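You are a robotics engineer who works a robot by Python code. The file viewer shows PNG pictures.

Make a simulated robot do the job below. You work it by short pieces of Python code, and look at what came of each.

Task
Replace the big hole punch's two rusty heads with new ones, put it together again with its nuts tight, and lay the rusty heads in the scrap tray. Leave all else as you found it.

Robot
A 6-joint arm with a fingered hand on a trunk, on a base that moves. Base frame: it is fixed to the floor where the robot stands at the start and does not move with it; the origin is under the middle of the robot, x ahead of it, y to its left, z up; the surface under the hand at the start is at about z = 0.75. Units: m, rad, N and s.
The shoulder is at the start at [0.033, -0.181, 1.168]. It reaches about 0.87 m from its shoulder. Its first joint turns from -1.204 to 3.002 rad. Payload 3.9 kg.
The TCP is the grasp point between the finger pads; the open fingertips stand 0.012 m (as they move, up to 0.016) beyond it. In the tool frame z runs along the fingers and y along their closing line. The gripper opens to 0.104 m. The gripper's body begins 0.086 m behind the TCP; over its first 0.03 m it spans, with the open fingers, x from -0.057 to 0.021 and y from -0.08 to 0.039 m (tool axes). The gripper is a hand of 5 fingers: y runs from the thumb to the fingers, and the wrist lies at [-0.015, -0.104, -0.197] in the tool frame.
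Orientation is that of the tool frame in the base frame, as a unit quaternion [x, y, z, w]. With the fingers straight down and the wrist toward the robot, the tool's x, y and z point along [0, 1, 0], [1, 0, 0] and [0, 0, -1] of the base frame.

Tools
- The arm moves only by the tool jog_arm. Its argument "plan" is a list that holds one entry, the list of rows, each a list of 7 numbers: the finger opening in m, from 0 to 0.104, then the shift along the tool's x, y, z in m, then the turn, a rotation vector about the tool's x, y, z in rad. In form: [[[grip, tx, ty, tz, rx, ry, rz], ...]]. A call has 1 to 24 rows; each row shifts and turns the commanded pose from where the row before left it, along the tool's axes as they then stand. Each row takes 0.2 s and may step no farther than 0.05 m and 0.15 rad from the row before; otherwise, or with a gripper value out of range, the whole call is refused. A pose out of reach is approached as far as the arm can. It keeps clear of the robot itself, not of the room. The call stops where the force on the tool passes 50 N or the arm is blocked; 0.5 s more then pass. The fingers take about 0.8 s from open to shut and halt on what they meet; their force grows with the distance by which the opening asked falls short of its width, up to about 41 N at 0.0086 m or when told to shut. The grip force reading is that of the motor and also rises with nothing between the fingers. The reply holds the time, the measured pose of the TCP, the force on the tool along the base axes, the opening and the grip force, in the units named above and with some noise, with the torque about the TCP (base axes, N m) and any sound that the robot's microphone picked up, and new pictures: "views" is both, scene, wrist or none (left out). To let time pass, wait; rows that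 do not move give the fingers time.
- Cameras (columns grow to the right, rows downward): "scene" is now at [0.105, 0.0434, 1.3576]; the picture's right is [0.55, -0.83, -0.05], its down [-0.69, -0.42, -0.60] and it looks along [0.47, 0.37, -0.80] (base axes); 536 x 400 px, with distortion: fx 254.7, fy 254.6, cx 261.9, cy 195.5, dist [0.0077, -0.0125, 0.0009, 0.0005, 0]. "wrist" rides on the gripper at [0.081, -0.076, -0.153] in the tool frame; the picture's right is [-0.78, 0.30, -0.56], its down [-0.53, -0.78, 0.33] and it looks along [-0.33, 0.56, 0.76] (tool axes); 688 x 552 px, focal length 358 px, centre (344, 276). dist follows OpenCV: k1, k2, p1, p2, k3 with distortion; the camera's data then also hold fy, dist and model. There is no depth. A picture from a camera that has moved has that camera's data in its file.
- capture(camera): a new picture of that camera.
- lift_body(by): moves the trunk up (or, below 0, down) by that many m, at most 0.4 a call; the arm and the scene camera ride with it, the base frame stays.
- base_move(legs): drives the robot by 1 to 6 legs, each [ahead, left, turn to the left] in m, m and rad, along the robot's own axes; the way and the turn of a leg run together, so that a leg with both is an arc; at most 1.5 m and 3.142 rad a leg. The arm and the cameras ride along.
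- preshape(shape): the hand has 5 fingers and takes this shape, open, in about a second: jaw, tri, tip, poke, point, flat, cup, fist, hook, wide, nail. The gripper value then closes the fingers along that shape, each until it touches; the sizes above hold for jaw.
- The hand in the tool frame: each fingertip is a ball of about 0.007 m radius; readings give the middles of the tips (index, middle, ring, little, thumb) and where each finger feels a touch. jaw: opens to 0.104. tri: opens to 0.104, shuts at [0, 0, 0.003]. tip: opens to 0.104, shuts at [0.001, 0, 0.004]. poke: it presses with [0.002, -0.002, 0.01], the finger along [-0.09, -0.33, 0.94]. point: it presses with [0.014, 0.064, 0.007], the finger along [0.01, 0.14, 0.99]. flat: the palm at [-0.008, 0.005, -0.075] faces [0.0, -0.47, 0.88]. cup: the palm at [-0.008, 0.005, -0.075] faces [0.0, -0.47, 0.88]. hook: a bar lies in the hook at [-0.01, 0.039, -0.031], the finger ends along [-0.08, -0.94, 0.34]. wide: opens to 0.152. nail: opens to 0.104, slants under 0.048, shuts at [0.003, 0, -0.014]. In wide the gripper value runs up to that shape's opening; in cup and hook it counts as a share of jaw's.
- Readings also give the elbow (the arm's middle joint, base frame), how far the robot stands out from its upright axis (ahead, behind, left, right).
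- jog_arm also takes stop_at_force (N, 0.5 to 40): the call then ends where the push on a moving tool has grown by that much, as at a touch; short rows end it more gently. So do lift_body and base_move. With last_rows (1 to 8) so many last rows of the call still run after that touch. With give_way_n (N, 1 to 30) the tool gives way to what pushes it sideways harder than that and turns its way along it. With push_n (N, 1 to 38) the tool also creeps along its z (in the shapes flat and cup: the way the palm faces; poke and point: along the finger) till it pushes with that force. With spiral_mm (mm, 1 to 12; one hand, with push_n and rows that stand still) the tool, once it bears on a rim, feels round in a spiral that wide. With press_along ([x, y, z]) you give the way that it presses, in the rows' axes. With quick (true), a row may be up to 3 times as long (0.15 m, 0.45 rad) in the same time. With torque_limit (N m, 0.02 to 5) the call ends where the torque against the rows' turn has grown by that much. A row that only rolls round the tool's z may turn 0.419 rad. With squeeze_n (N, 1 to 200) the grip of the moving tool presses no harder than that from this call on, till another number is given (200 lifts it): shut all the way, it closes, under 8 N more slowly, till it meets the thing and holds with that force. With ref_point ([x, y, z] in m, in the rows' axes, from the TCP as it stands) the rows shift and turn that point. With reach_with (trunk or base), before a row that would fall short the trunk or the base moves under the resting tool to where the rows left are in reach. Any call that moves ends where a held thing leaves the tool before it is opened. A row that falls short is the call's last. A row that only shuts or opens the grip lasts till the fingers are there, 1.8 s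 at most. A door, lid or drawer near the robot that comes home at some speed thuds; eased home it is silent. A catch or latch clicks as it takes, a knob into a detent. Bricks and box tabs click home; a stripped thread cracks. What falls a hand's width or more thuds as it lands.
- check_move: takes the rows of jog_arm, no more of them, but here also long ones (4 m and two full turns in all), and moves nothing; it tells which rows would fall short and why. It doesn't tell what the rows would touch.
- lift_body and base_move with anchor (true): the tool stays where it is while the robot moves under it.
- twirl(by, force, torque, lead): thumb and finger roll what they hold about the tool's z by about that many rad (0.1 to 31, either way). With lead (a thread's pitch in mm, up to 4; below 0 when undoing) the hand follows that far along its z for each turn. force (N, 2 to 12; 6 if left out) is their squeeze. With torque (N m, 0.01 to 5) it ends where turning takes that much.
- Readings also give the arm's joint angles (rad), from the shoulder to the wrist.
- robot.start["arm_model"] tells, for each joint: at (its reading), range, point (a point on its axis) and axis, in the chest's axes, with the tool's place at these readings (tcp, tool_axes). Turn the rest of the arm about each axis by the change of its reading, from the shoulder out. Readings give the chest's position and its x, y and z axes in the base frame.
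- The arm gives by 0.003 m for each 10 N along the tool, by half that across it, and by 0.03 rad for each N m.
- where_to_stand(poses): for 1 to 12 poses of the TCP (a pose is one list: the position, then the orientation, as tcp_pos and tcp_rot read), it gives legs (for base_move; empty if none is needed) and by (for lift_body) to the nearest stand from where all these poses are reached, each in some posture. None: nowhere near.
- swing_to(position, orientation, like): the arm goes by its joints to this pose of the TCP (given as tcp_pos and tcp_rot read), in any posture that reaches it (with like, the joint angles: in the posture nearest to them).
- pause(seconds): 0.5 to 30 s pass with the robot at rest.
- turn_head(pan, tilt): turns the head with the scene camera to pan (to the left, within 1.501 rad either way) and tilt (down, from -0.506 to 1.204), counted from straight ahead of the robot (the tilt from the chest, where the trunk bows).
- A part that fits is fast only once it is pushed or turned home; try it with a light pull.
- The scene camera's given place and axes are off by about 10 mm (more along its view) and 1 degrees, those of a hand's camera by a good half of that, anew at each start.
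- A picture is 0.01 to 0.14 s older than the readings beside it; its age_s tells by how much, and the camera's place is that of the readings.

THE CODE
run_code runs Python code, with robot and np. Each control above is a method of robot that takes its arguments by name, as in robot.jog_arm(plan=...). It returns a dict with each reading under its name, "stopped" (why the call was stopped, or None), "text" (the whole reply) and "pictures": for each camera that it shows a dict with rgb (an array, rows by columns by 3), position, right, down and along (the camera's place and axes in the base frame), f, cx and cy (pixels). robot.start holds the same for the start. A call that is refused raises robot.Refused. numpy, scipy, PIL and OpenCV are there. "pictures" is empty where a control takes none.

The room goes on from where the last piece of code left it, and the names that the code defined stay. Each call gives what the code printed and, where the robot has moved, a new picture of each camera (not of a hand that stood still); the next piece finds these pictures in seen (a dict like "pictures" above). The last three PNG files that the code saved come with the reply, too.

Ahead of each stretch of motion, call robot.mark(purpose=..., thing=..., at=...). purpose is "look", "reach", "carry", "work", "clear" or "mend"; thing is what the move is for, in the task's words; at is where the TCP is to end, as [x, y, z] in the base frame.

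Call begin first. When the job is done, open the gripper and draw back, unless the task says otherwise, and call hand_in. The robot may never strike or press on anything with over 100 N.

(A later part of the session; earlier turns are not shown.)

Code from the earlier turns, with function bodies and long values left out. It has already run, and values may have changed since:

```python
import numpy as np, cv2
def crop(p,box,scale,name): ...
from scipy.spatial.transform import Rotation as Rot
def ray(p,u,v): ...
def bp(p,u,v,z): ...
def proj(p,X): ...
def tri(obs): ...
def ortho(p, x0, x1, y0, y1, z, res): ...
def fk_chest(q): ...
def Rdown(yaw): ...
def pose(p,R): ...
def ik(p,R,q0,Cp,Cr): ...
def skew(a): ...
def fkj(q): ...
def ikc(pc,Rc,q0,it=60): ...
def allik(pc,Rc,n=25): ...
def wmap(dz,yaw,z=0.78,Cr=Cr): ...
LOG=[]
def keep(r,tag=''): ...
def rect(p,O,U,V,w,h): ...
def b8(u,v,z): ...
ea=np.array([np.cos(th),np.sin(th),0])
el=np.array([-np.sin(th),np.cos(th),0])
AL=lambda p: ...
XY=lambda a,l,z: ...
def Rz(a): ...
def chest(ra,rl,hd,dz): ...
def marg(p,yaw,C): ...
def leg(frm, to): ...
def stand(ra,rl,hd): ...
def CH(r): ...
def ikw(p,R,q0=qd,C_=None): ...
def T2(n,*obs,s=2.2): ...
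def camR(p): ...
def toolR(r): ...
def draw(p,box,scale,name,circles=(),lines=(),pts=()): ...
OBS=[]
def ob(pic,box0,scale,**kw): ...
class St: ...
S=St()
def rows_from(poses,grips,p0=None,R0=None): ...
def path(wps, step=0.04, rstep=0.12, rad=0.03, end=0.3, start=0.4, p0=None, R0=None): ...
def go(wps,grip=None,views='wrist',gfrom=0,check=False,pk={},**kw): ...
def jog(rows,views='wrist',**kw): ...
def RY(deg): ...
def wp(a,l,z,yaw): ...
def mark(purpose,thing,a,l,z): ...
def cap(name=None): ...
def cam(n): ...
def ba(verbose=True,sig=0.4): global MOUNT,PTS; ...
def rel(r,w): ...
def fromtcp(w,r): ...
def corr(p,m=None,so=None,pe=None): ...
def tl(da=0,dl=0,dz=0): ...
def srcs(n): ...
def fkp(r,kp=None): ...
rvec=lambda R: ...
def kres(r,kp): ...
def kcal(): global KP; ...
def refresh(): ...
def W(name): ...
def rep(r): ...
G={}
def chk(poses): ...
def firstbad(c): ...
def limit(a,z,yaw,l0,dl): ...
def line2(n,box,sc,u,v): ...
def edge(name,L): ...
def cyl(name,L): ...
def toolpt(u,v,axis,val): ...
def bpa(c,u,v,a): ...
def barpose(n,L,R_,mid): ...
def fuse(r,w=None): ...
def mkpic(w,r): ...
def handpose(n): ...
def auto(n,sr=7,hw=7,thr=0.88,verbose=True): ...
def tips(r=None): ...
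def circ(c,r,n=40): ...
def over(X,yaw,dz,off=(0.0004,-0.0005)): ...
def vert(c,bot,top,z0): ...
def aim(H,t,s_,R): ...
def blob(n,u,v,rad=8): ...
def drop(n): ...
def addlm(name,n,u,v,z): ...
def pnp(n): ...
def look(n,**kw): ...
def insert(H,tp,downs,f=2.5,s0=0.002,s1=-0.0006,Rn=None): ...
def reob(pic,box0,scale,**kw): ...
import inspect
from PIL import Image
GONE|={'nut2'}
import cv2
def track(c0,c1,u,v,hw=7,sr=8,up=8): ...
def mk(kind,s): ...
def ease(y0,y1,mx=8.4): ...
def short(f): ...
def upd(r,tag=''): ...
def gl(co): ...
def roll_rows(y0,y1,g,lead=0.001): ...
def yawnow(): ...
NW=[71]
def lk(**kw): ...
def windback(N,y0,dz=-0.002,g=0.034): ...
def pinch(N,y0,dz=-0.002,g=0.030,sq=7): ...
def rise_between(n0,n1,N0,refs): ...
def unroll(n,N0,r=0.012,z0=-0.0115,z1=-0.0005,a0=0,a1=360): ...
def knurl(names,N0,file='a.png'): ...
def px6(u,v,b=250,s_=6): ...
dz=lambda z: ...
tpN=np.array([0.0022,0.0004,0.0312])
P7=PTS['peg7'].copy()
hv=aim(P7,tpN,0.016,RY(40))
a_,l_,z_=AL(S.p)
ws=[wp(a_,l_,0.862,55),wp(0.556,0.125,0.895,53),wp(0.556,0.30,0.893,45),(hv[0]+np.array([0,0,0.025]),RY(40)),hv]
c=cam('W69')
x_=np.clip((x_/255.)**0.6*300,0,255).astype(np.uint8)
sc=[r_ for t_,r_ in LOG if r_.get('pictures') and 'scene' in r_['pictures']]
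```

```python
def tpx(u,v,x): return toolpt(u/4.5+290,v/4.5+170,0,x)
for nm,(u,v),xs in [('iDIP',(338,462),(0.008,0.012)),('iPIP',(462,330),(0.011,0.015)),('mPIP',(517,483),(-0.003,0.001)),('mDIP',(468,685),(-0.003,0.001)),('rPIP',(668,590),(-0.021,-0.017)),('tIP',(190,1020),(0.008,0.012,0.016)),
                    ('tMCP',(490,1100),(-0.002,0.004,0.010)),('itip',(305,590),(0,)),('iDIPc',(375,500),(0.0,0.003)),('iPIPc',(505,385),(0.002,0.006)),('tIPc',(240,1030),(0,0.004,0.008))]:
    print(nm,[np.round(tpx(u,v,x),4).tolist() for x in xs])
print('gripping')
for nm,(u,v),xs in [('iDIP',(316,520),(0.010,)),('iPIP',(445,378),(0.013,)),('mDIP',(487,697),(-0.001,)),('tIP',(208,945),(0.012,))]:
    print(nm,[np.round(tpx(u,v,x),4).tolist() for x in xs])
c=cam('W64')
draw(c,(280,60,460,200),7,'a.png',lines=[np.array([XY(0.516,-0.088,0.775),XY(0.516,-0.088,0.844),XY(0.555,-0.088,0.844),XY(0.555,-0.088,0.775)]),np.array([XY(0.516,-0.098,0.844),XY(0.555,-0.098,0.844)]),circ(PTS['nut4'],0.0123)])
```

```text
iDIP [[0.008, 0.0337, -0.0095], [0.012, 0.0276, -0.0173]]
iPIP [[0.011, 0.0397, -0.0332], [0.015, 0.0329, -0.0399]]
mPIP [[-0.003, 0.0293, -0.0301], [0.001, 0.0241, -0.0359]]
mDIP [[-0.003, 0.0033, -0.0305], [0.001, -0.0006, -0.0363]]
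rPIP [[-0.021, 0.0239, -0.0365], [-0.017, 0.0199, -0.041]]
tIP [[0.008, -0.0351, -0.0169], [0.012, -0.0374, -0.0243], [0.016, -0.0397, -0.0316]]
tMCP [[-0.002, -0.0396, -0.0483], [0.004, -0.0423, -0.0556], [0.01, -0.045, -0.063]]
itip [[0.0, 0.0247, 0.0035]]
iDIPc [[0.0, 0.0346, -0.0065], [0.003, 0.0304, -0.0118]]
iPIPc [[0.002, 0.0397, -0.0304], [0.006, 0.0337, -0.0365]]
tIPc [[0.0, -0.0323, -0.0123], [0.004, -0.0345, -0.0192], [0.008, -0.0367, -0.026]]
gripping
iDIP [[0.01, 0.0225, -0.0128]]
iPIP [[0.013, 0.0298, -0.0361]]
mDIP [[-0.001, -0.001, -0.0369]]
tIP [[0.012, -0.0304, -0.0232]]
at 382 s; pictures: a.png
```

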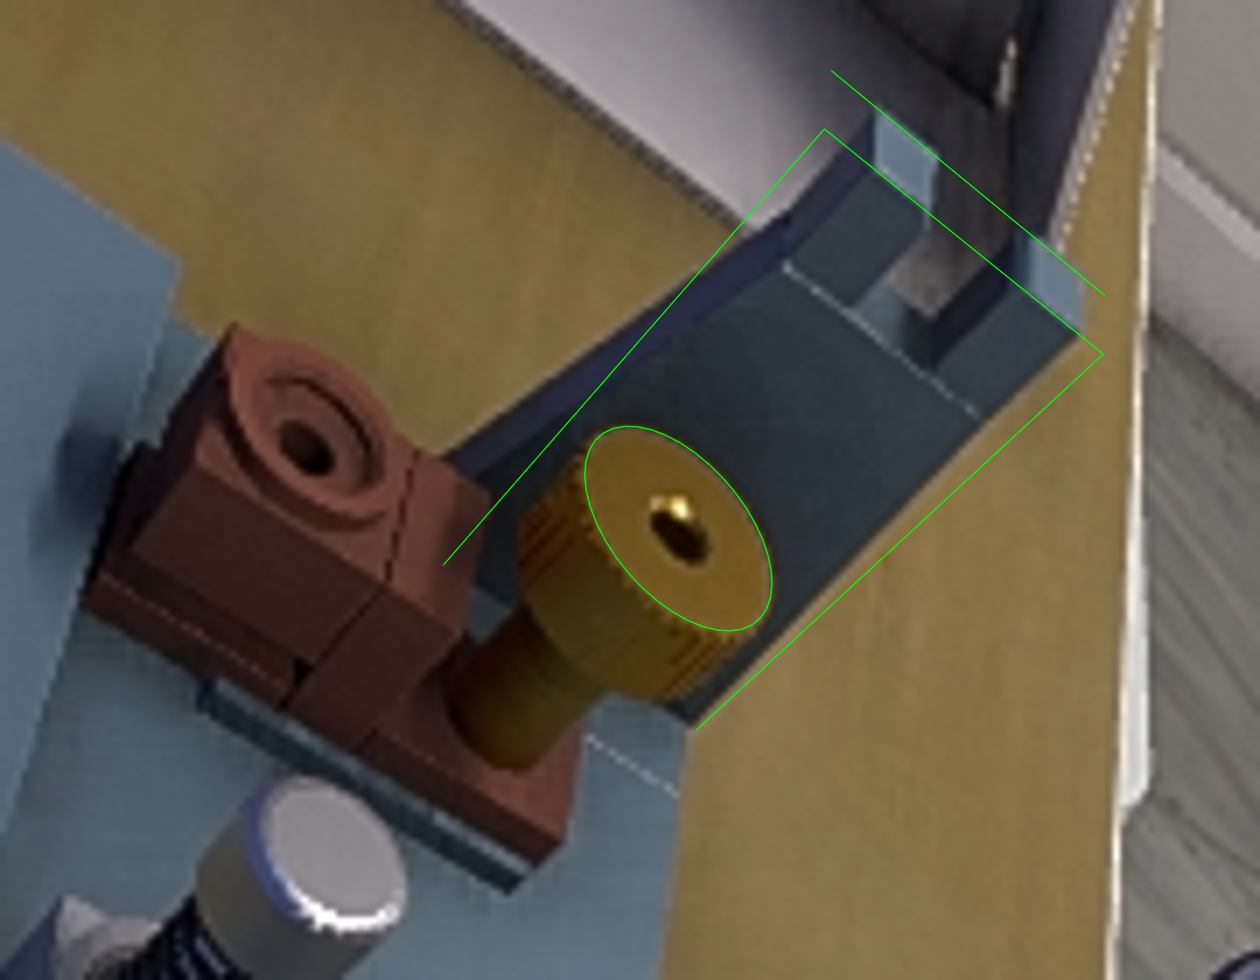

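```python
def bpl(c,u,v,l):
    d=ray(c,u,v) if len(inspect.signature(ray).parameters)==3 else None
    d=np.array(d).reshape(-1)[-3:];o=c['position'];t=(l-o@el)/(d@el);return o+t*d
c=cam('W64')
for nm,(u,v) in dict(topfar=(875,168),topnear=(1080,335),shfar=(785,267),shnear=(980,418),low=(480,490),lownear=(692,728)).items():
    print(nm,AL(bpl(c,u/7+280,v/7+60,-0.0888)))
def caps(w):
    d=(w-0.035)/2
    I=[((0,0.0245+d,0.004),.007),((0.002,0.031+d*.9,-0.012),.0087),((0.004,0.037+d*.65,-0.036),.0097),((0.008,0.028,-0.08),.011)]
    M=[((-0.010,0.025,-0.08),.011),((-0.011,0.027,-0.033),.0097),((-0.009,0.002,-0.033),.0087),((-0.009,-0.003,-0.048),.007)]
    Rg=[((-0.028,0.022,-0.083),.011),((-0.028,0.022,-0.039),.0097),((-0.026,-0.002,-0.040),.0087),((-0.025,-0.007,-0.056),.007)]
    Li=[((-0.046,0.018,-0.09),.011),((-0.043,0.016,-0.049),.009),((-0.038,-0.005,-0.047),.008)]
    Tm=[((0,-0.025-d,0.003),.0078),((0.003,-0.036-d*.9,-0.020),.0105),((0.003,-0.043-d*.55,-0.055),.015),((-0.003,-0.03,-0.10),.022)]
    P_=[];R_=[];nm=[]
    for k_,ch in zip('IMRLT',[I,M,Rg,Li,Tm]):
        for (p0,r0),(p1,r1) in zip(ch[:-1],ch[1:]):
            for t in np.linspace(0,1,7):
                P_.append(np.array(p0)*(1-t)+np.array(p1)*t);R_.append(r0*(1-t)+r1*t);nm.append(k_)
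    return np.array(P_),np.array(R_),nm
def boxpts(a0,a1,l0,l1,z0,z1,st=0.0015):
    g=np.meshgrid(np.linspace(a0,a1,max(2,int((a1-a0)/st))),np.linspace(l0,l1,max(2,int((l1-l0)/st))),np.linspace(z0,z1,max(2,int((z1-z0)/st))))
    return np.c_[g[0].ravel(),g[1].ravel(),g[2].ravel()]
def cylpts(a,l,r,z0,z1):
    t=np.linspace(0,2*np.pi,40);o=[]
    for z in np.linspace(z0,z1,max(2,int((z1-z0)/0.0015))): o.append(np.c_[a+r*np.cos(t),l+r*np.sin(t),np.full(40,z)])
    for q in (0,.33,.66): o.append(np.c_[a+q*r*np.cos(t),l+q*r*np.sin(t),np.full(40,z1)])
    return np.vstack(o)
from scipy.spatial import cKDTree
def post(l0,l1):
    b=boxpts(0.516,0.57,l0,l1,0.775,0.8445)
    lim=np.where(b[:,2]>0.831,0.5495,0.5495+(0.831-b[:,2])*0.30);lo=np.where(b[:,2]>0.831,0.5185,0.516)
    return b[(b[:,0]<=lim)&(b[:,0]>=lo)]
OB={'postR':post(-0.098,-0.0885),'postL':post(0.207,0.217)}
for k_,l_ in [(1,0.179),(3,0.0195)]:
    OB['nut%d'%k_]=cylpts(0.5476,l_,0.0125,0.804,0.8162);OB['pin%d'%k_]=cylpts(0.583,l_,0.007,0.80,0.83);OB['blk%d'%k_]=boxpts(0.562,0.597,l_-.011,l_+.011,0.775,0.8025)
OB['blk4']=boxpts(0.562,0.597,-0.0717,-0.0497,0.775,0.8025)
TREES={k:cKDTree(v) for k,v in OB.items()}
def clear(p,R,w,skip=()):
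    P_,R_,nm=caps(w);X=p+P_@R.T;X=np.c_[X@ea,X@el,X[:,2]];best=(1,None,None)
    for k,t in TREES.items():
        if k in skip: continue
        d=t.query(X)[0]-R_;i=np.argmin(d)
        if d[i]<best[0]: best=(d[i],k,nm[i])
    return round(best[0]*1000,1),best[1],best[2]
N4=PTS['nut4'].copy();N4[2]=0.816
def leanpose(N,yaw,lean,depth=0.0055,off=(0.0003,-0.0004)):
    R=RY(yaw)@Rot.from_rotvec([0,np.radians(-lean),0]).as_matrix()
    return N-dz(depth)-R@np.array([off[0],off[1],0.003]),R
print(AL(leanpose(N4,0,15)[1][:,2]))
for lean in [0,10,15,20,25]:
    print(lean,[(y,)+clear(*leanpose(N4,y,lean),0.032,skip=('blk4',)) for y in range(-80,70,10)])
```

```text
topfar [ 0.5481 -0.0888  0.8437]
topnear [ 0.519  -0.0888  0.8436]
shfar [ 0.5481 -0.0888  0.8298]
shnear [ 0.52   -0.0888  0.8298]
low [ 0.5573 -0.0888  0.7861]
lownear [ 0.5161 -0.0888  0.7743]
[ 0.     -0.2588 -0.9659]
0 [(-80, np.float64(-7.6), 'postR', 'M'), (-70, np.float64(-7.6), 'postR', 'M'), (-60, np.float64(-6.5), 'postR', 'M'), (-50, np.float64(-3.3), 'postR', 'M'), (-40, np.float64(-1.6), 'postR', 'R'), (-30, np.float64(-1.3), 'postR', 'R'), (-20, np.float64(-0.7), 'postR', 'R'), (-10, np.float64(-0.4), 'postR', 'R'), (0, np.float64(0.1), 'postR', 'R'), (10, np.float64(0.6), 'postR', 'R'), (20, np.float64(2.5), 'postR', 'R'), (30, np.float64(0.5), 'postR', 'T'), (40, np.float64(-5.7), 'postR', 'T'), (50, np.float64(-10.5), 'postR', 'T'), (60, np.float64(-10.9), 'postR', 'T')]
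10 [(-80, np.float64(-6.3), 'postR', 'M'), (-70, np.float64(-4.8), 'postR', 'M'), (-60, np.float64(-0.7), 'postR', 'M'), (-50, np.float64(2.6), 'postR', 'R'), (-40, np.float64(2.9), 'postR', 'R'), (-30, np.float64(3.6), 'postR', 'R'), (-20, np.float64(4.8), 'postR', 'R'), (-10, np.float64(6.0), 'postR', 'R'), (0, np.float64(6.8), 'postR', 'R'), (10, np.float64(7.2), 'postR', 'R'), (20, np.float64(7.9), 'postR', 'R'), (30, np.float64(6.1), 'postR', 'T'), (40, np.float64(-0.1), 'postR', 'T'), (50, np.float64(-6.6), 'postR', 'T'), (60, np.float64(-11.5), 'postR', 'T')]
15 [(-80, np.float64(-5.5), 'postR', 'M'), (-70, np.float64(-2.1), 'postR', 'M'), (-60, np.float64(1.1), 'postR', 'I'), (-50, np.float64(4.2), 'postR', 'R'), (-40, np.float64(5.1), 'postR', 'R'), (-30, np.float64(6.6), 'postR', 'R'), (-20, np.float64(8.2), 'postR', 'R'), (-10, np.float64(9.6), 'postR', 'R'), (0, np.float64(10.6), 'postR', 'R'), (10, np.float64(11.0), 'postR', 'R'), (20, np.float64(11.3), 'postR', 'R'), (30, np.float64(7.7), 'postR', 'T'), (40, np.float64(1.9), 'postR', 'T'), (50, np.float64(-4.0), 'postR', 'T'), (60, np.float64(-10.2), 'postR', 'T')]
20 [(-80, np.float64(-4.8), 'postR', 'I'), (-70, np.float64(-1.6), 'postR', 'I'), (-60, np.float64(1.0), 'postR', 'I'), (-50, np.float64(4.7), 'postR', 'I'), (-40, np.float64(7.9), 'postR', 'R'), (-30, np.float64(9.8), 'postR', 'R'), (-20, np.float64(11.7), 'postR', 'R'), (-10, np.float64(13.3), 'postR', 'R'), (0, np.float64(14.4), 'postR', 'R'), (10, np.float64(14.7), 'postR', 'R'), (20, np.float64(11.8), 'postR', 'T'), (30, np.float64(8.2), 'postR', 'T'), (40, np.float64(3.3), 'postR', 'T'), (50, np.float64(-2.2), 'postR', 'T'), (60, np.float64(-8.2), 'postR', 'T')]
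25 [(-80, np.float64(-4.6), 'postR', 'I'), (-70, np.float64(-1.5), 'postR', 'I'), (-60, np.float64(1.0), 'postR', 'I'), (-50, np.float64(4.6), 'postR', 'I'), (-40, np.float64(8.6), 'postR', 'I'), (-30, np.float64(12.5), 'postR', 'I'), (-20, np.float64(15.4), 'postR', 'R'), (-10, np.float64(17.1), 'postR', 'R'), (0, np.float64(18.2), 'postR', 'R'), (10, np.float64(15.7), 'postR', 'T'), (20, np.float64(11.8), 'postR', 'T'), (30, np.float64(8.2), 'postR', 'T'), (40, np.float64(4.7), 'postR', 'T'), (50, np.float64(-1.1), 'postR', 'T'), (60, np.float64(-6.6), 'postR', 'T')]
at 382 s; pictures: none, as the robot has not moved
```

```python
GONE|={'peg7','peg5','peg6'}
LEAN=20
hv=leanpose(N4+dz(0.024),-48,LEAN)
a_,l_,z_=AL(S.p)
ws=[wp(a_,l_,0.825,40),wp(0.558,0.31,0.877,28),(XY(0.558,0.05,0.877),leanpose(N4,-30,14)[1]),(hv[0]+dz(0.02),hv[1]),hv]
ps=path(ws,step=0.04,rstep=0.135,rad=0.035)
print(len(ps),firstbad(chk(ps[:24])))
print(min(clear(p_,R_,0.036) for p_,R_ in ps))
test=ps[::2][:-1]+[ps[-1]]+[leanpose(N4,y,LEAN) for y in [-50,-30,-10,10,25,36]]
print(chk(test)['text'][:200])
mark('clear','brass thumb nut of rusty head 2',a_,l_,0.825)
r=jog([[0.036,0,0,0,0,0,0]],views='none',squeeze_n=13)
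mark('reach','brass thumb nut of rusty head 4',*AL(leanpose(N4,-48,LEAN)[0]))
r=go(ws,grip=0.036,pk=dict(step=0.04,rstep=0.135,rad=0.035))
c=lk()
def nutlines(T0): return [circ(T0,0.0123),circ(T0,0.0042),circ(T0-dz(0.034),0.0068)]
draw(c,(230,250,430,430),5,'a.png',lines=nutlines(N4))
```

```text
17 None
(np.float64(10.4), 'postR', 'I')
every row is in reach
fingertips at the last pose, as now bent (base frame): [[0.558, 0.085, 0.808], [0.535, 0.08, 0.87], [0.544, 0.069, 0.882], [0.55, 0.062, 0.891], [0.537, 0.059, 0.81]]
t 383.2 stop None | al [0.5544 0.401  0.7907] d [ 0.9 -0.4 -0.2] yaw 40.2 tilt [-0.001 -0.002] F [ 0.3 -0.7 -0.2] T [ 0.01 -0.    0.03] w 0.038 gf 0.0 q [0.351, 0.052, 0.0, 1.637, 0.339, -1.367, -0.459]
   > mean force: [0.18, 0.19, 0.22]
t 387.1 stop None | al [ 0.5472 -0.0603  0.8357] d [-1.1 -0.3  0.2] yaw -48.3 tilt [-0.254 -0.226] F [ 0.4 -0.2 -0.4] T [-0.02 -0.03  0.02] w 0.0382 gf 0.0 q [0.438, 0.667, 0.0, 1.14, -0.08, -1.377, 0.731]
  look W82 2 pts; perr [0. 0. 0.] [0. 0. 0.] hand [ 0.5469 -0.0604  0.8358] tilt [-0.2542 -0.2259] yaw -48.32
at 387 s; pictures: scene, wrist, a.png
```

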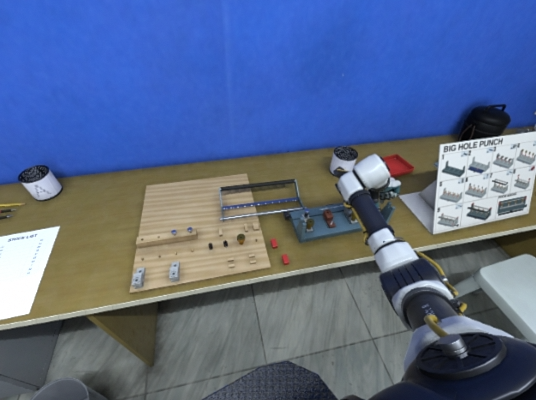

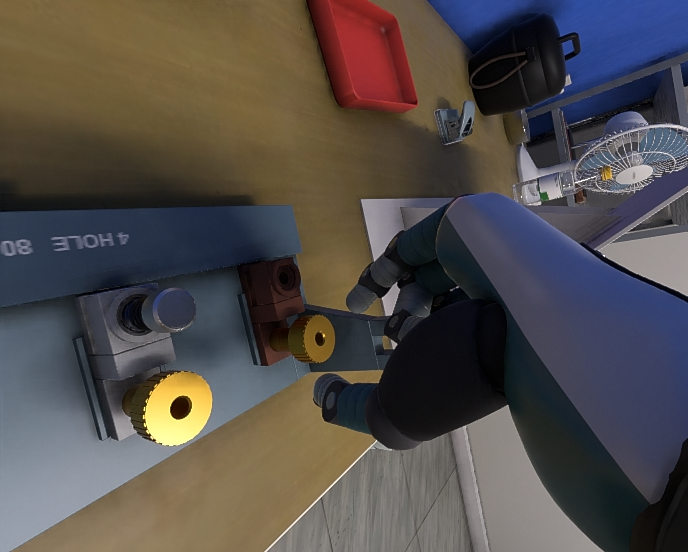

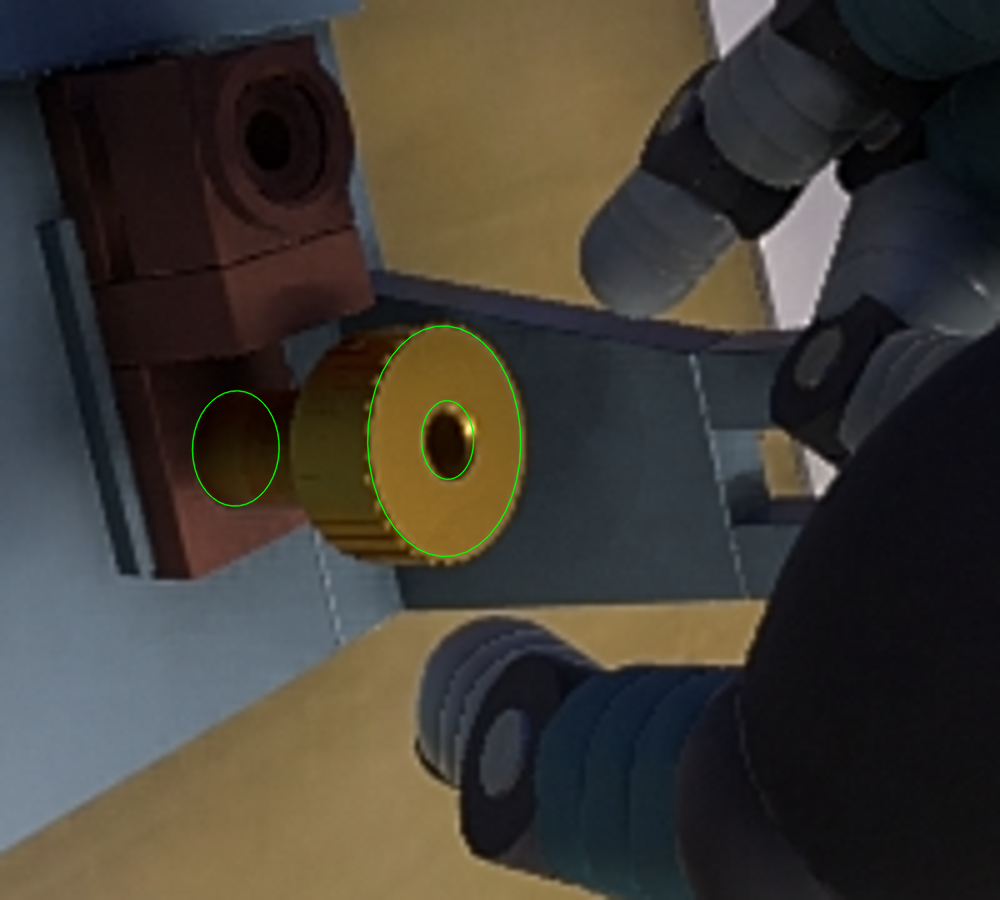

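```python
tg=leanpose(N4,-48,LEAN)
print(AL(tg[0]-S.p))
ps=[(tg[0]+dz(0.014),tg[1]),(tg[0]+dz(0.007),tg[1]),(tg[0]+dz(0.002),tg[1]),tg]
r=jog(rows_from(ps,[0.033]*4),views='wrist',stop_at_force=3)
c=lk()
print(AL(tg[0]-S.p))
draw(c,(230,250,430,430),5,'a.png',lines=nutlines(N4),pts=[PTS[k] for k in ['tab4L','tab4R','seam4a','postRin','seamFR']])
draw(cam('W82'),(50,180,420,470),4,'b.png',pts=[v for k,v in PTS.items() if k not in GONE])
```

```text
[ 0.0019 -0.0001 -0.0224]
t 388.6 stop None | al [ 0.5501 -0.0608  0.8137] d [-0.3  1.2 -0.6] yaw -47.9 tilt [-0.253 -0.226] F [-0.4  0.3 -0.1] T [ 0.01 -0.05 -0.01] w 0.0328 gf 0.1 q [0.452, 0.639, 0.0, 1.061, -0.108, -1.306, 0.737]
  look W83 0 pts; perr [0. 0. 0.] [0. 0. 0.] hand [ 0.55   -0.0604  0.8135] tilt [-0.2528 -0.2263] yaw -47.86
[-0.0012 -0.0002 -0.0001]
at 389 s; pictures: scene, wrist, a.png, b.png
```

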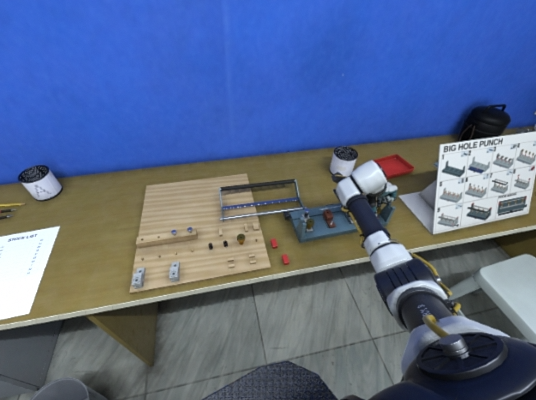

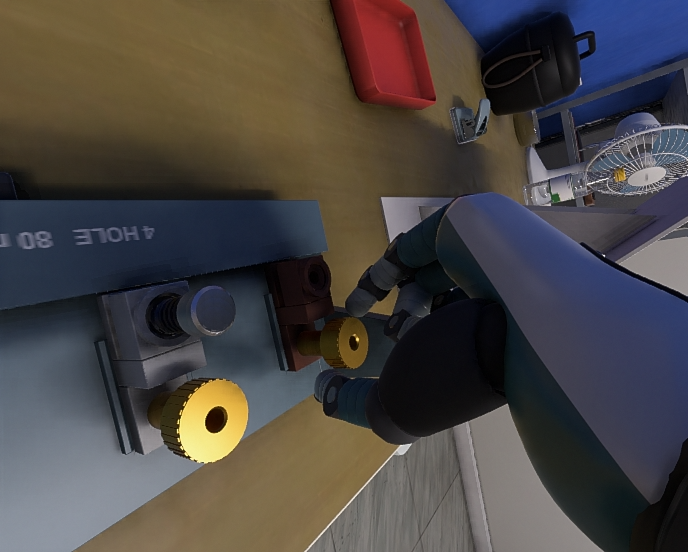

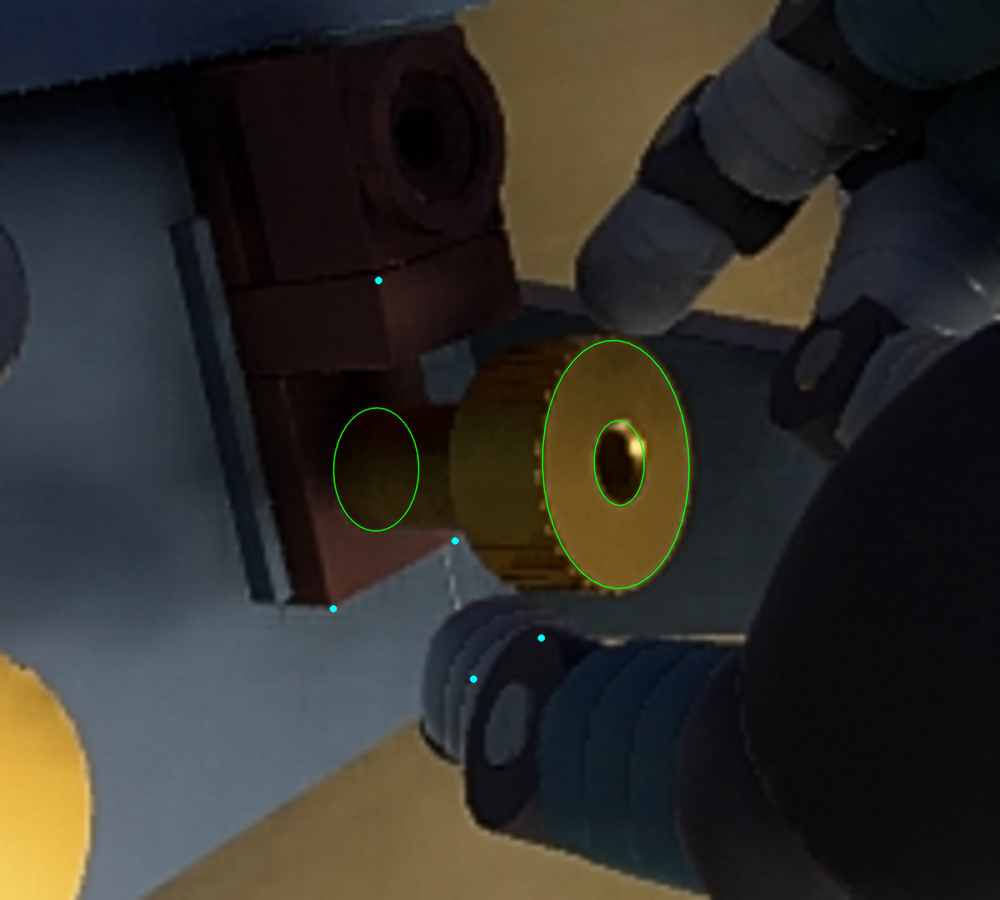

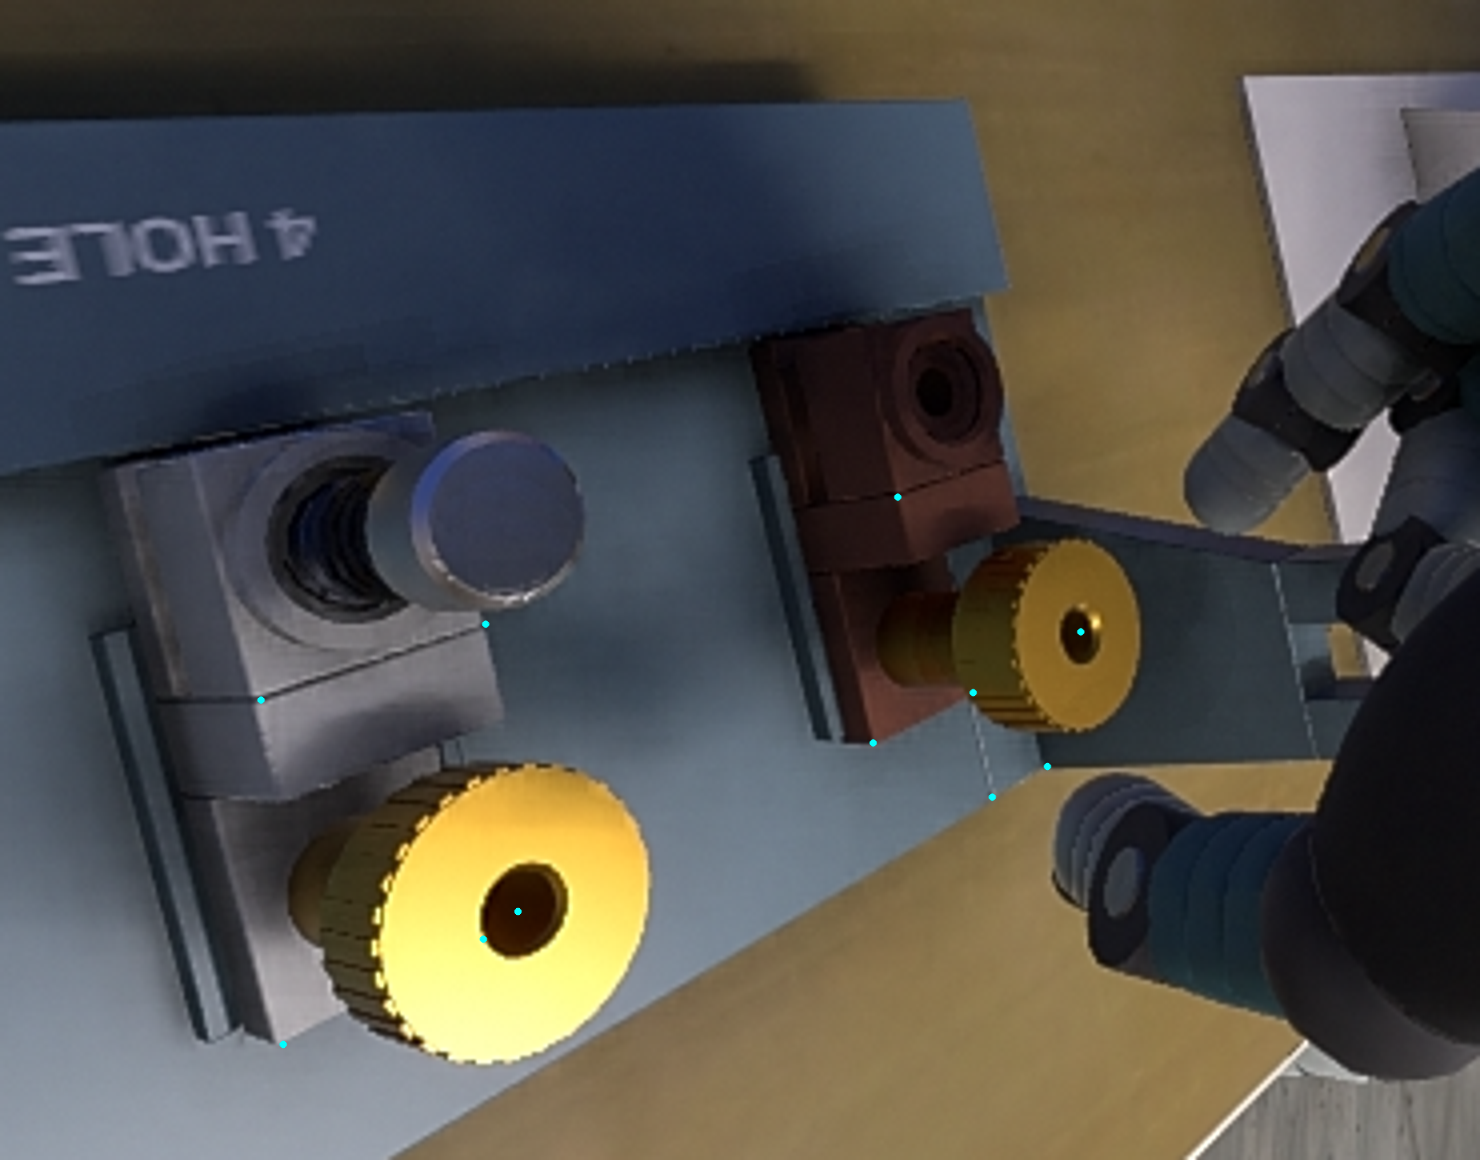

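```python
def srows(N,y0,y1,g,h0=0,h1=0,lean=None):
    lean=LEAN if lean is None else lean
    ys=ease(y0,y1);ps=[leanpose(N+dz(h0+(h1-h0)*(y-y0)/(y1-y0)),y,lean) for y in ys]
    p0,R0=leanpose(N+dz(h0),y0,lean)
    return rows_from(ps,[g]*len(ps),p0=p0,R0=R0)
GONE|={'nut4'}
mark('work','brass thumb nut of rusty head 4',*AL(tg[0]))
pc=S.p+0.75*(tg[0]-S.p)
r=jog(rows_from([(pc,tg[1])],[0.033])+[[0,0,0,0,0,0,0]],views='wrist',squeeze_n=16);print(r['fingertips'])
c=lk();draw(c,(230,250,430,430),5,'a.png',lines=nutlines(N4))
rows=srows(N4,-48,35,0,0,0.00023);print(len(rows))
r=jog(rows,views='wrist',stop_at_force=15);print(r['fingertips'])
c=lk();draw(c,(230,250,430,430),5,'b.png',lines=nutlines(N4))
print(AL(leanpose(N4,35,LEAN)[0]-S.p))
```

```text
t 390.1 stop None | al [ 0.5481 -0.0606  0.8131] d [-1.5  0.   0.2] yaw -48.0 tilt [-0.257 -0.232] F [-2.4  0.5 -0.2] T [-0.03 -0.    0.03] w 0.0206 gf 16.1 q [0.447, 0.637, 0.0, 1.066, -0.115, -1.311, 0.738]
   > touch: [[0.0018, 0.0132, 0.0037], -, -, -, [0.0009, -0.0118, 0.0034]]
[[0.0002, 0.0157, 0.0023], [-0.0079, -0.0048, -0.0519], [-0.0251, -0.0076, -0.0597], [-0.0362, -0.0083, -0.0656], [-0.0001, -0.0169, 0.0026]]
  look W84 1 pts; perr [0. 0. 0.] [0. 0. 0.] hand [ 0.5478 -0.061   0.8131] tilt [-0.2582 -0.2328] yaw -47.96
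12
t 393.0 stop None | al [ 0.5462 -0.061   0.8124] d [0.5 0.2 1.3] yaw 35.1 tilt [ 0.195 -0.283] F [ 0.7 -3.6  0.7] T [ 0.02  0.   -0.02] w 0.0195 gf 16.3 q [0.023, 1.098, 0.0, 1.29, 1.332, -0.728, -0.878]
   > touch: [[0.0023, 0.0134, 0.0024], -, -, -, [-0.0001, -0.0115, 0.0032]]
[[-0.0001, 0.017, 0.0037], [-0.0074, -0.0019, -0.0589], [-0.0252, -0.0043, -0.0659], [-0.0367, -0.006, -0.0703], [-0.0001, -0.0169, 0.0026]]
  look W85 4 pts; perr [0.3 0.2 1.6] [-0.9  2.4 -0.4] hand [ 0.547  -0.0607  0.8148] tilt [ 0.1939 -0.2829] yaw 35.03
[ 0.0009  0.0009 -0.0013]
at 393 s; pictures: scene, wrist, a.png, b.png
```

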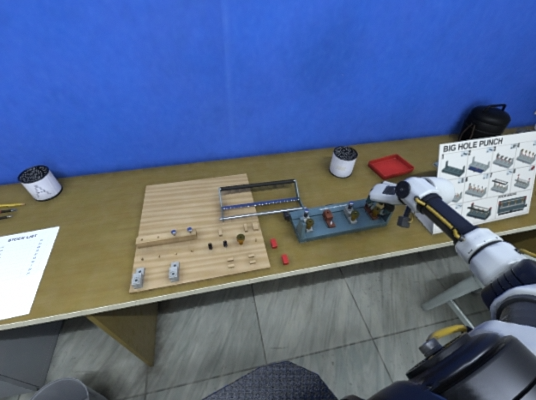

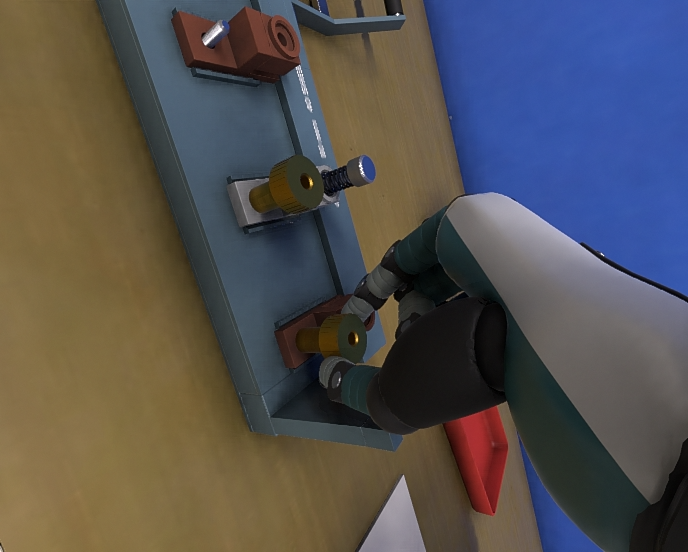

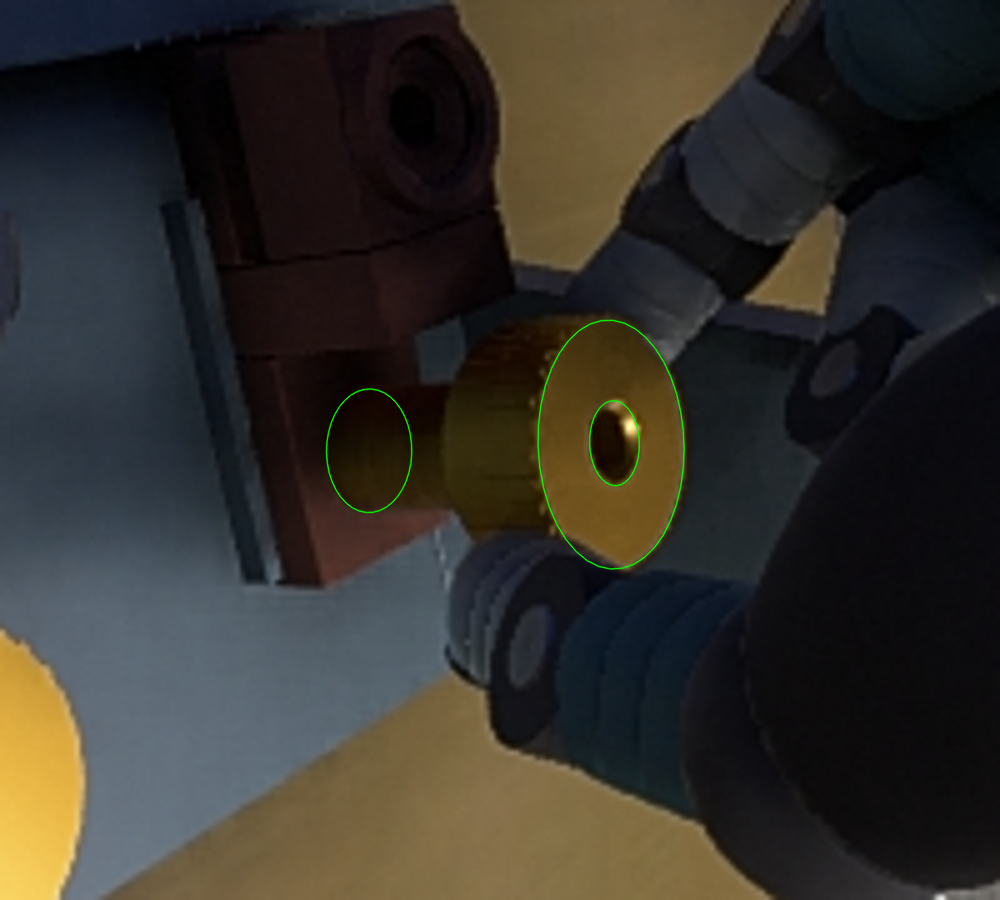

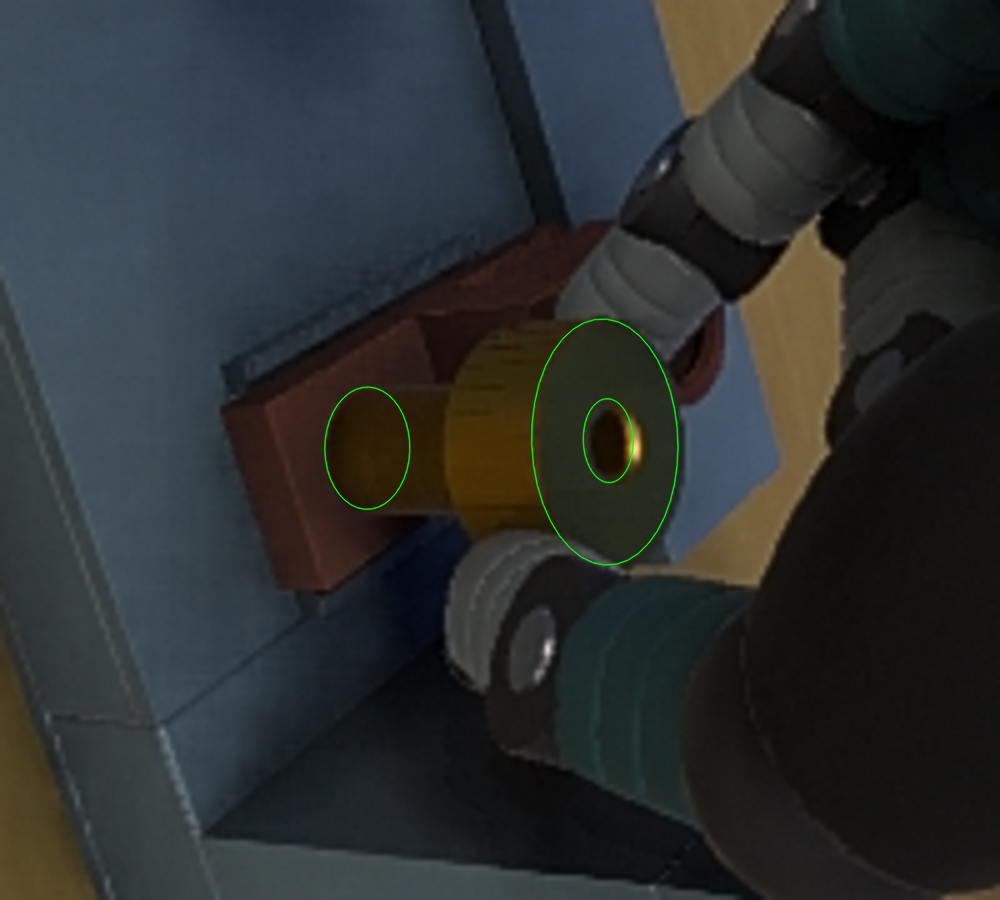

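```python
def srows(N,y0,y1,g,h0=0,h1=0,n=11,sh=(0,0),lean=None):
    lean=LEAN if lean is None else lean
    w=np.ones(n);w[0]=0.5;w[-1]=0.42;f_=np.cumsum(w)/w.sum()
    ps=[]
    for t in f_:
        y=y0+(y1-y0)*t;ps.append(leanpose(N+dz(h0+(h1-h0)*t)+t*(RY(y1)@np.array([sh[0],sh[1],0])),y,lean))
    p0,R0=leanpose(N+dz(h0),y0,lean)
    return rows_from(ps,[g]*n,p0=p0,R0=R0)
def holepos(n,ref='W85',uv=(353.2,338.6)):
    d=track(cam(ref),cam(n),uv[0],uv[1],hw=9,sr=8)
    return d
def cycle(N,y0,y1,sq=10,sh=(0,0),up=0.0,sgn=1,g=0.031,**kw):
    h=sgn*0.001*abs(y1-y0)/360*(1 if y1>y0 else -1)
    rows=[[g,0,0,0,0,0,0]]+srows(N,y1,y0,g,sh=sh)+[[0,0,0,0,0,0,0]]+srows(N,y0,y1,0,0,h+up)
    kw.setdefault('stop_at_force',14)
    r=upd(robot.jog_arm(plan=[rows],views='wrist',squeeze_n=sq,**kw));S.grip=0
    n='W%d'%NW[0];NW[0]+=1;W(n)
    F=RY(y1).T@np.array(r['force']);Tz=r['ft_torque'][2]
    print(n,r['clock'],r['stopped'],'F tool',np.round(F,1),'Tz',Tz,'w',r['grip_width'],'thumb x',r['fingertips'][4][0],'z',round(S.p[2],4),end=' ')
    return r,n
TURN=83
for k_ in range(3):
    r,n_=cycle(N4,-48,35,sh=(0.0007,-0.0004) if k_==0 else (0,0));TURN+=83
    print(holepos(n_),TURN)
    if r['stopped'] or np.linalg.norm(r['force'])>7: break
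c=cam(n_);draw(c,(230,250,430,430),5,'b.png',lines=nutlines(N4+dz(TURN/360e3)))
```

```text
W86 399.8 None F tool [ 1.9 -0.5 -0.6] Tz -0.01 w 0.0201 thumb x 0.0013 z 0.8139 (1.125, 0.375, 0.986) 166
W87 406.9 None F tool [ 0.2  2.2 -0.2] Tz -0.02 w 0.0192 thumb x 0.0006 z 0.8146 (-0.125, 0.875, 0.995) 249
W88 413.8 None F tool [ 0.   2.  -0.5] Tz -0.03 w 0.0198 thumb x 0.0005 z 0.8151 (-1.0, 0.5, 0.997) 332
at 414 s; pictures: scene, wrist, b.png
```

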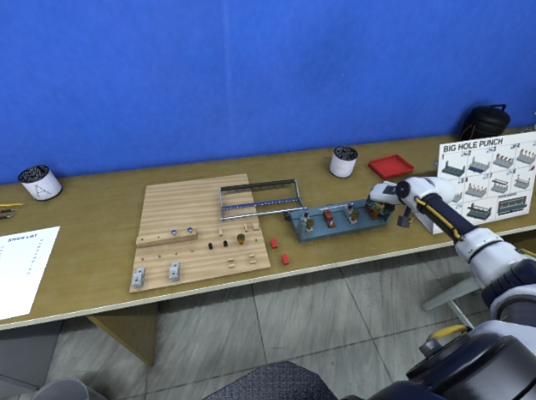

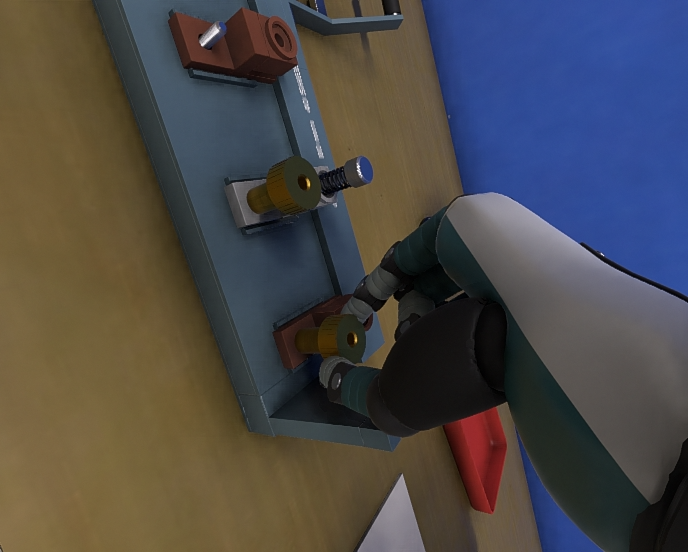

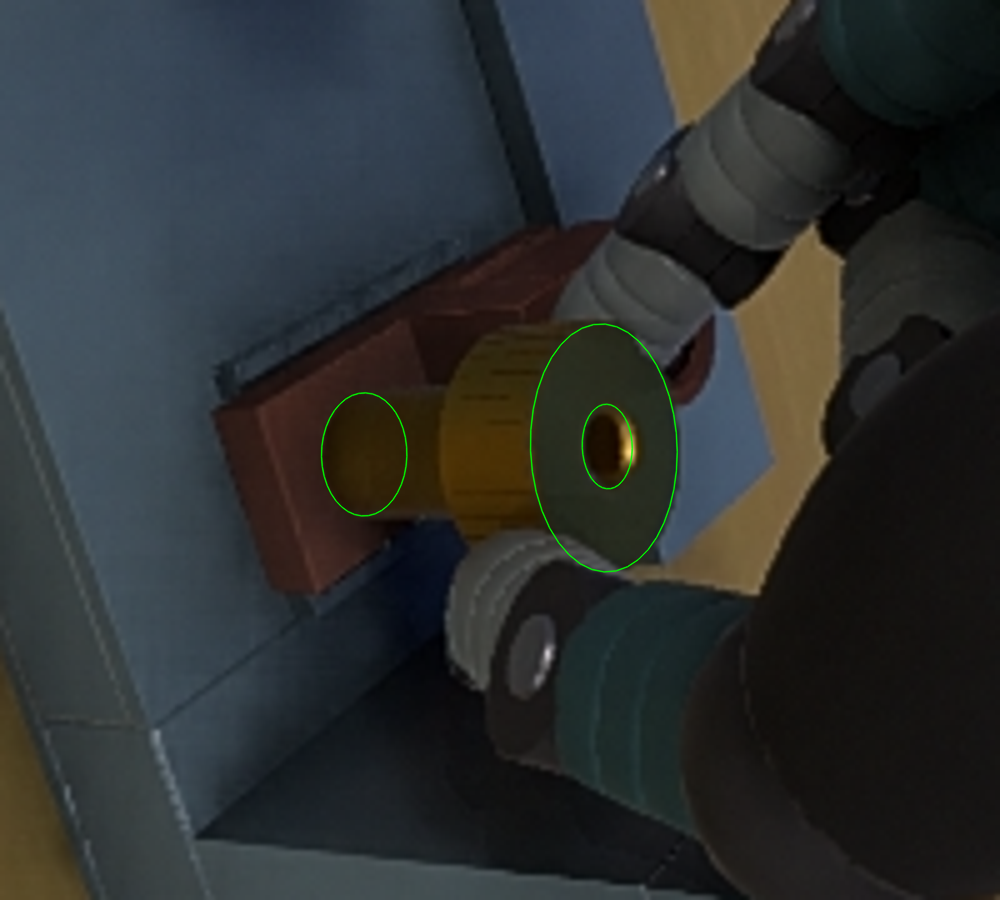

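```python
T4L=XY(0.536,-0.0499,0.782);T4R=XY(0.536,-0.0711,0.782)
for a_,b_ in [('W85','W86'),('W85','W87'),('W85','W88')]:
    rise_between(a_,b_,N4+dz(0.0003),[T4L,XY(0.536,-0.0499,0.776),XY(0.562,-0.0499,0.782)])
print(short(ob)); print(short(addlm))
c=cam('W85')
x_=draw(c,(150,0,420,460),3.2,None,pts=[v for k,v in PTS.items() if k not in GONE])
Image.fromarray(np.clip((x_/255.)**0.8*330,0,255).astype(np.uint8)).save('a.png')
print(OBS.keys().__len__(), [(k,np.round(proj(c,v)[0],1).tolist()) for k,v in PTS.items() if k not in GONE and 150<proj(c,v)[0][0]<420 and 0<proj(c,v)[0][1]<460])
```

```text
W85 W86 nut [-1.125 -0.375] 0.98 refs [([-1.0, 0.0], 0.97), ([-1.0, -0.125], 0.98), ([-0.5, -0.25], 0.92)] rise -0.18 perp -0.26
W85 W87 nut [0.125 0.25 ] 0.99 refs [([0.0, 0.125], 0.97), ([0.0, 0.25], 0.98), ([-0.125, 0.25], 0.92)] rise 0.10 perp 0.05
W85 W88 nut [ 0.625 -0.75 ] 1.0 refs [([0.375, -0.75], 0.98), ([0.375, -0.75], 0.99), ([0.5, -0.75], 0.91)] rise 0.13 perp 0.01
kw items + NULL|self CALL GET_ITER to L2 UNPACK_SEQUENCE n= UNPACK_SEQUENCE u, v= OBS append + NULL|self n, pic box0 0 BINARY_SUBSCR u, scale / + box0 1 BINARY_SUBSCR v, scale / + BUILD_TUPLE CALL to L1 END_FOR None
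bp + NULL cam + NULL n CALL u, v z CALL PTS name STORE_SUBSCR= OBS append + NULL|self name, n u, v BUILD_TUPLE CALL None
Traceback (most recent call last):
  File "code125", line 8, in <module>
    print(OBS.keys().__len__(), [(k,np.round(proj(c,v)[0],1).tolist()) for k,v in PTS.items() if k not in GONE and 150<proj(c,v)[0][0]<420 and 0<proj(c,v)[0][1]<460])
          ^^^^^^^^
AttributeError: 'list' object has no attribute 'keys'
at 414 s; pictures: a.png
```

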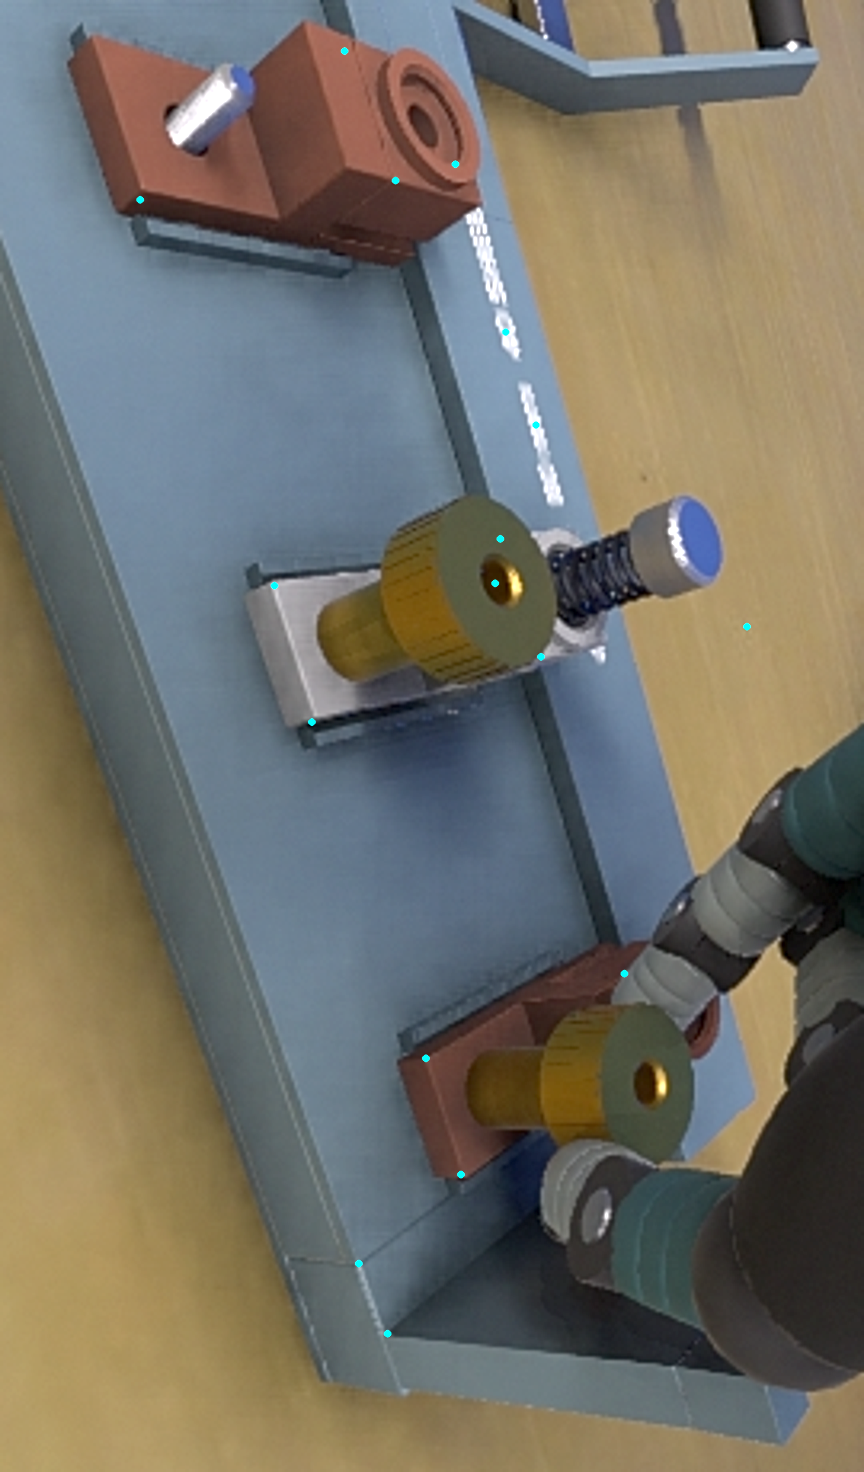

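```python
ims=[]
for n_ in ['W83','W84','W85','W86','W87','W88']:
    c=cam(n_)
    d=holepos(n_) if n_>='W85' else (0,0,0)
    x_=cv2.warpAffine(c['rgb'],np.float32([[10,0,-(290+d[0])*10],[0,10,-(308+d[1])*10]]),(800,560),flags=cv2.INTER_CUBIC)
    ims.append(x_)
im=np.vstack([np.hstack(ims[0:2]),np.hstack(ims[2:4]),np.hstack(ims[4:6])])
Image.fromarray(np.clip((im/255.)**0.8*450,0,255).astype(np.uint8)).save('a.png')
for t_,r_ in LOG[-8:]: print(r_['clock'],r_['force'],r_['ft_torque'],r_['grip_width'],r_['grip_force'],r_.get('touch'),r_.get('sound'))
```

```text
383.2 [0.5, -0.6, -0.2] [0.01, 0.0, 0.03] 0.038 0.0 None None
387.1 [0.4, -0.1, -0.4] [-0.01, -0.03, 0.02] 0.0382 0.0 None None
388.6 [-0.5, 0.2, -0.1] [0.02, -0.05, -0.01] 0.0328 0.1 None None
390.1 [-2.5, -0.1, -0.2] [-0.03, -0.01, 0.03] 0.0206 16.1 [[0.0018, 0.0132, 0.0037], None, None, None, [0.0009, -0.0118, 0.0034]] None
393.0 [1.5, -3.3, 0.7] [0.02, 0.01, -0.02] 0.0195 16.3 [[0.0023, 0.0134, 0.0024], None, None, None, [-0.0001, -0.0115, 0.0032]] None
399.8 [-1.8, 0.9, 0.6] [0.02, -0.04, -0.01] 0.0201 9.8 [[0.0005, 0.0116, 0.0037], None, None, None, [0.001, -0.0109, 0.0018]] None
406.9 [1.3, 1.8, 0.2] [0.05, -0.03, -0.02] 0.0192 10.3 [[0.001, 0.0108, 0.0046], None, None, None, [0.0012, -0.0119, 0.0028]] None
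413.8 [1.3, 1.5, 0.5] [0.0, 0.02, -0.03] 0.0198 9.8 [[0.0002, 0.0117, 0.004], None, None, None, [-0.0014, -0.0117, 0.0032]] None
at 414 s; pictures: a.png
```

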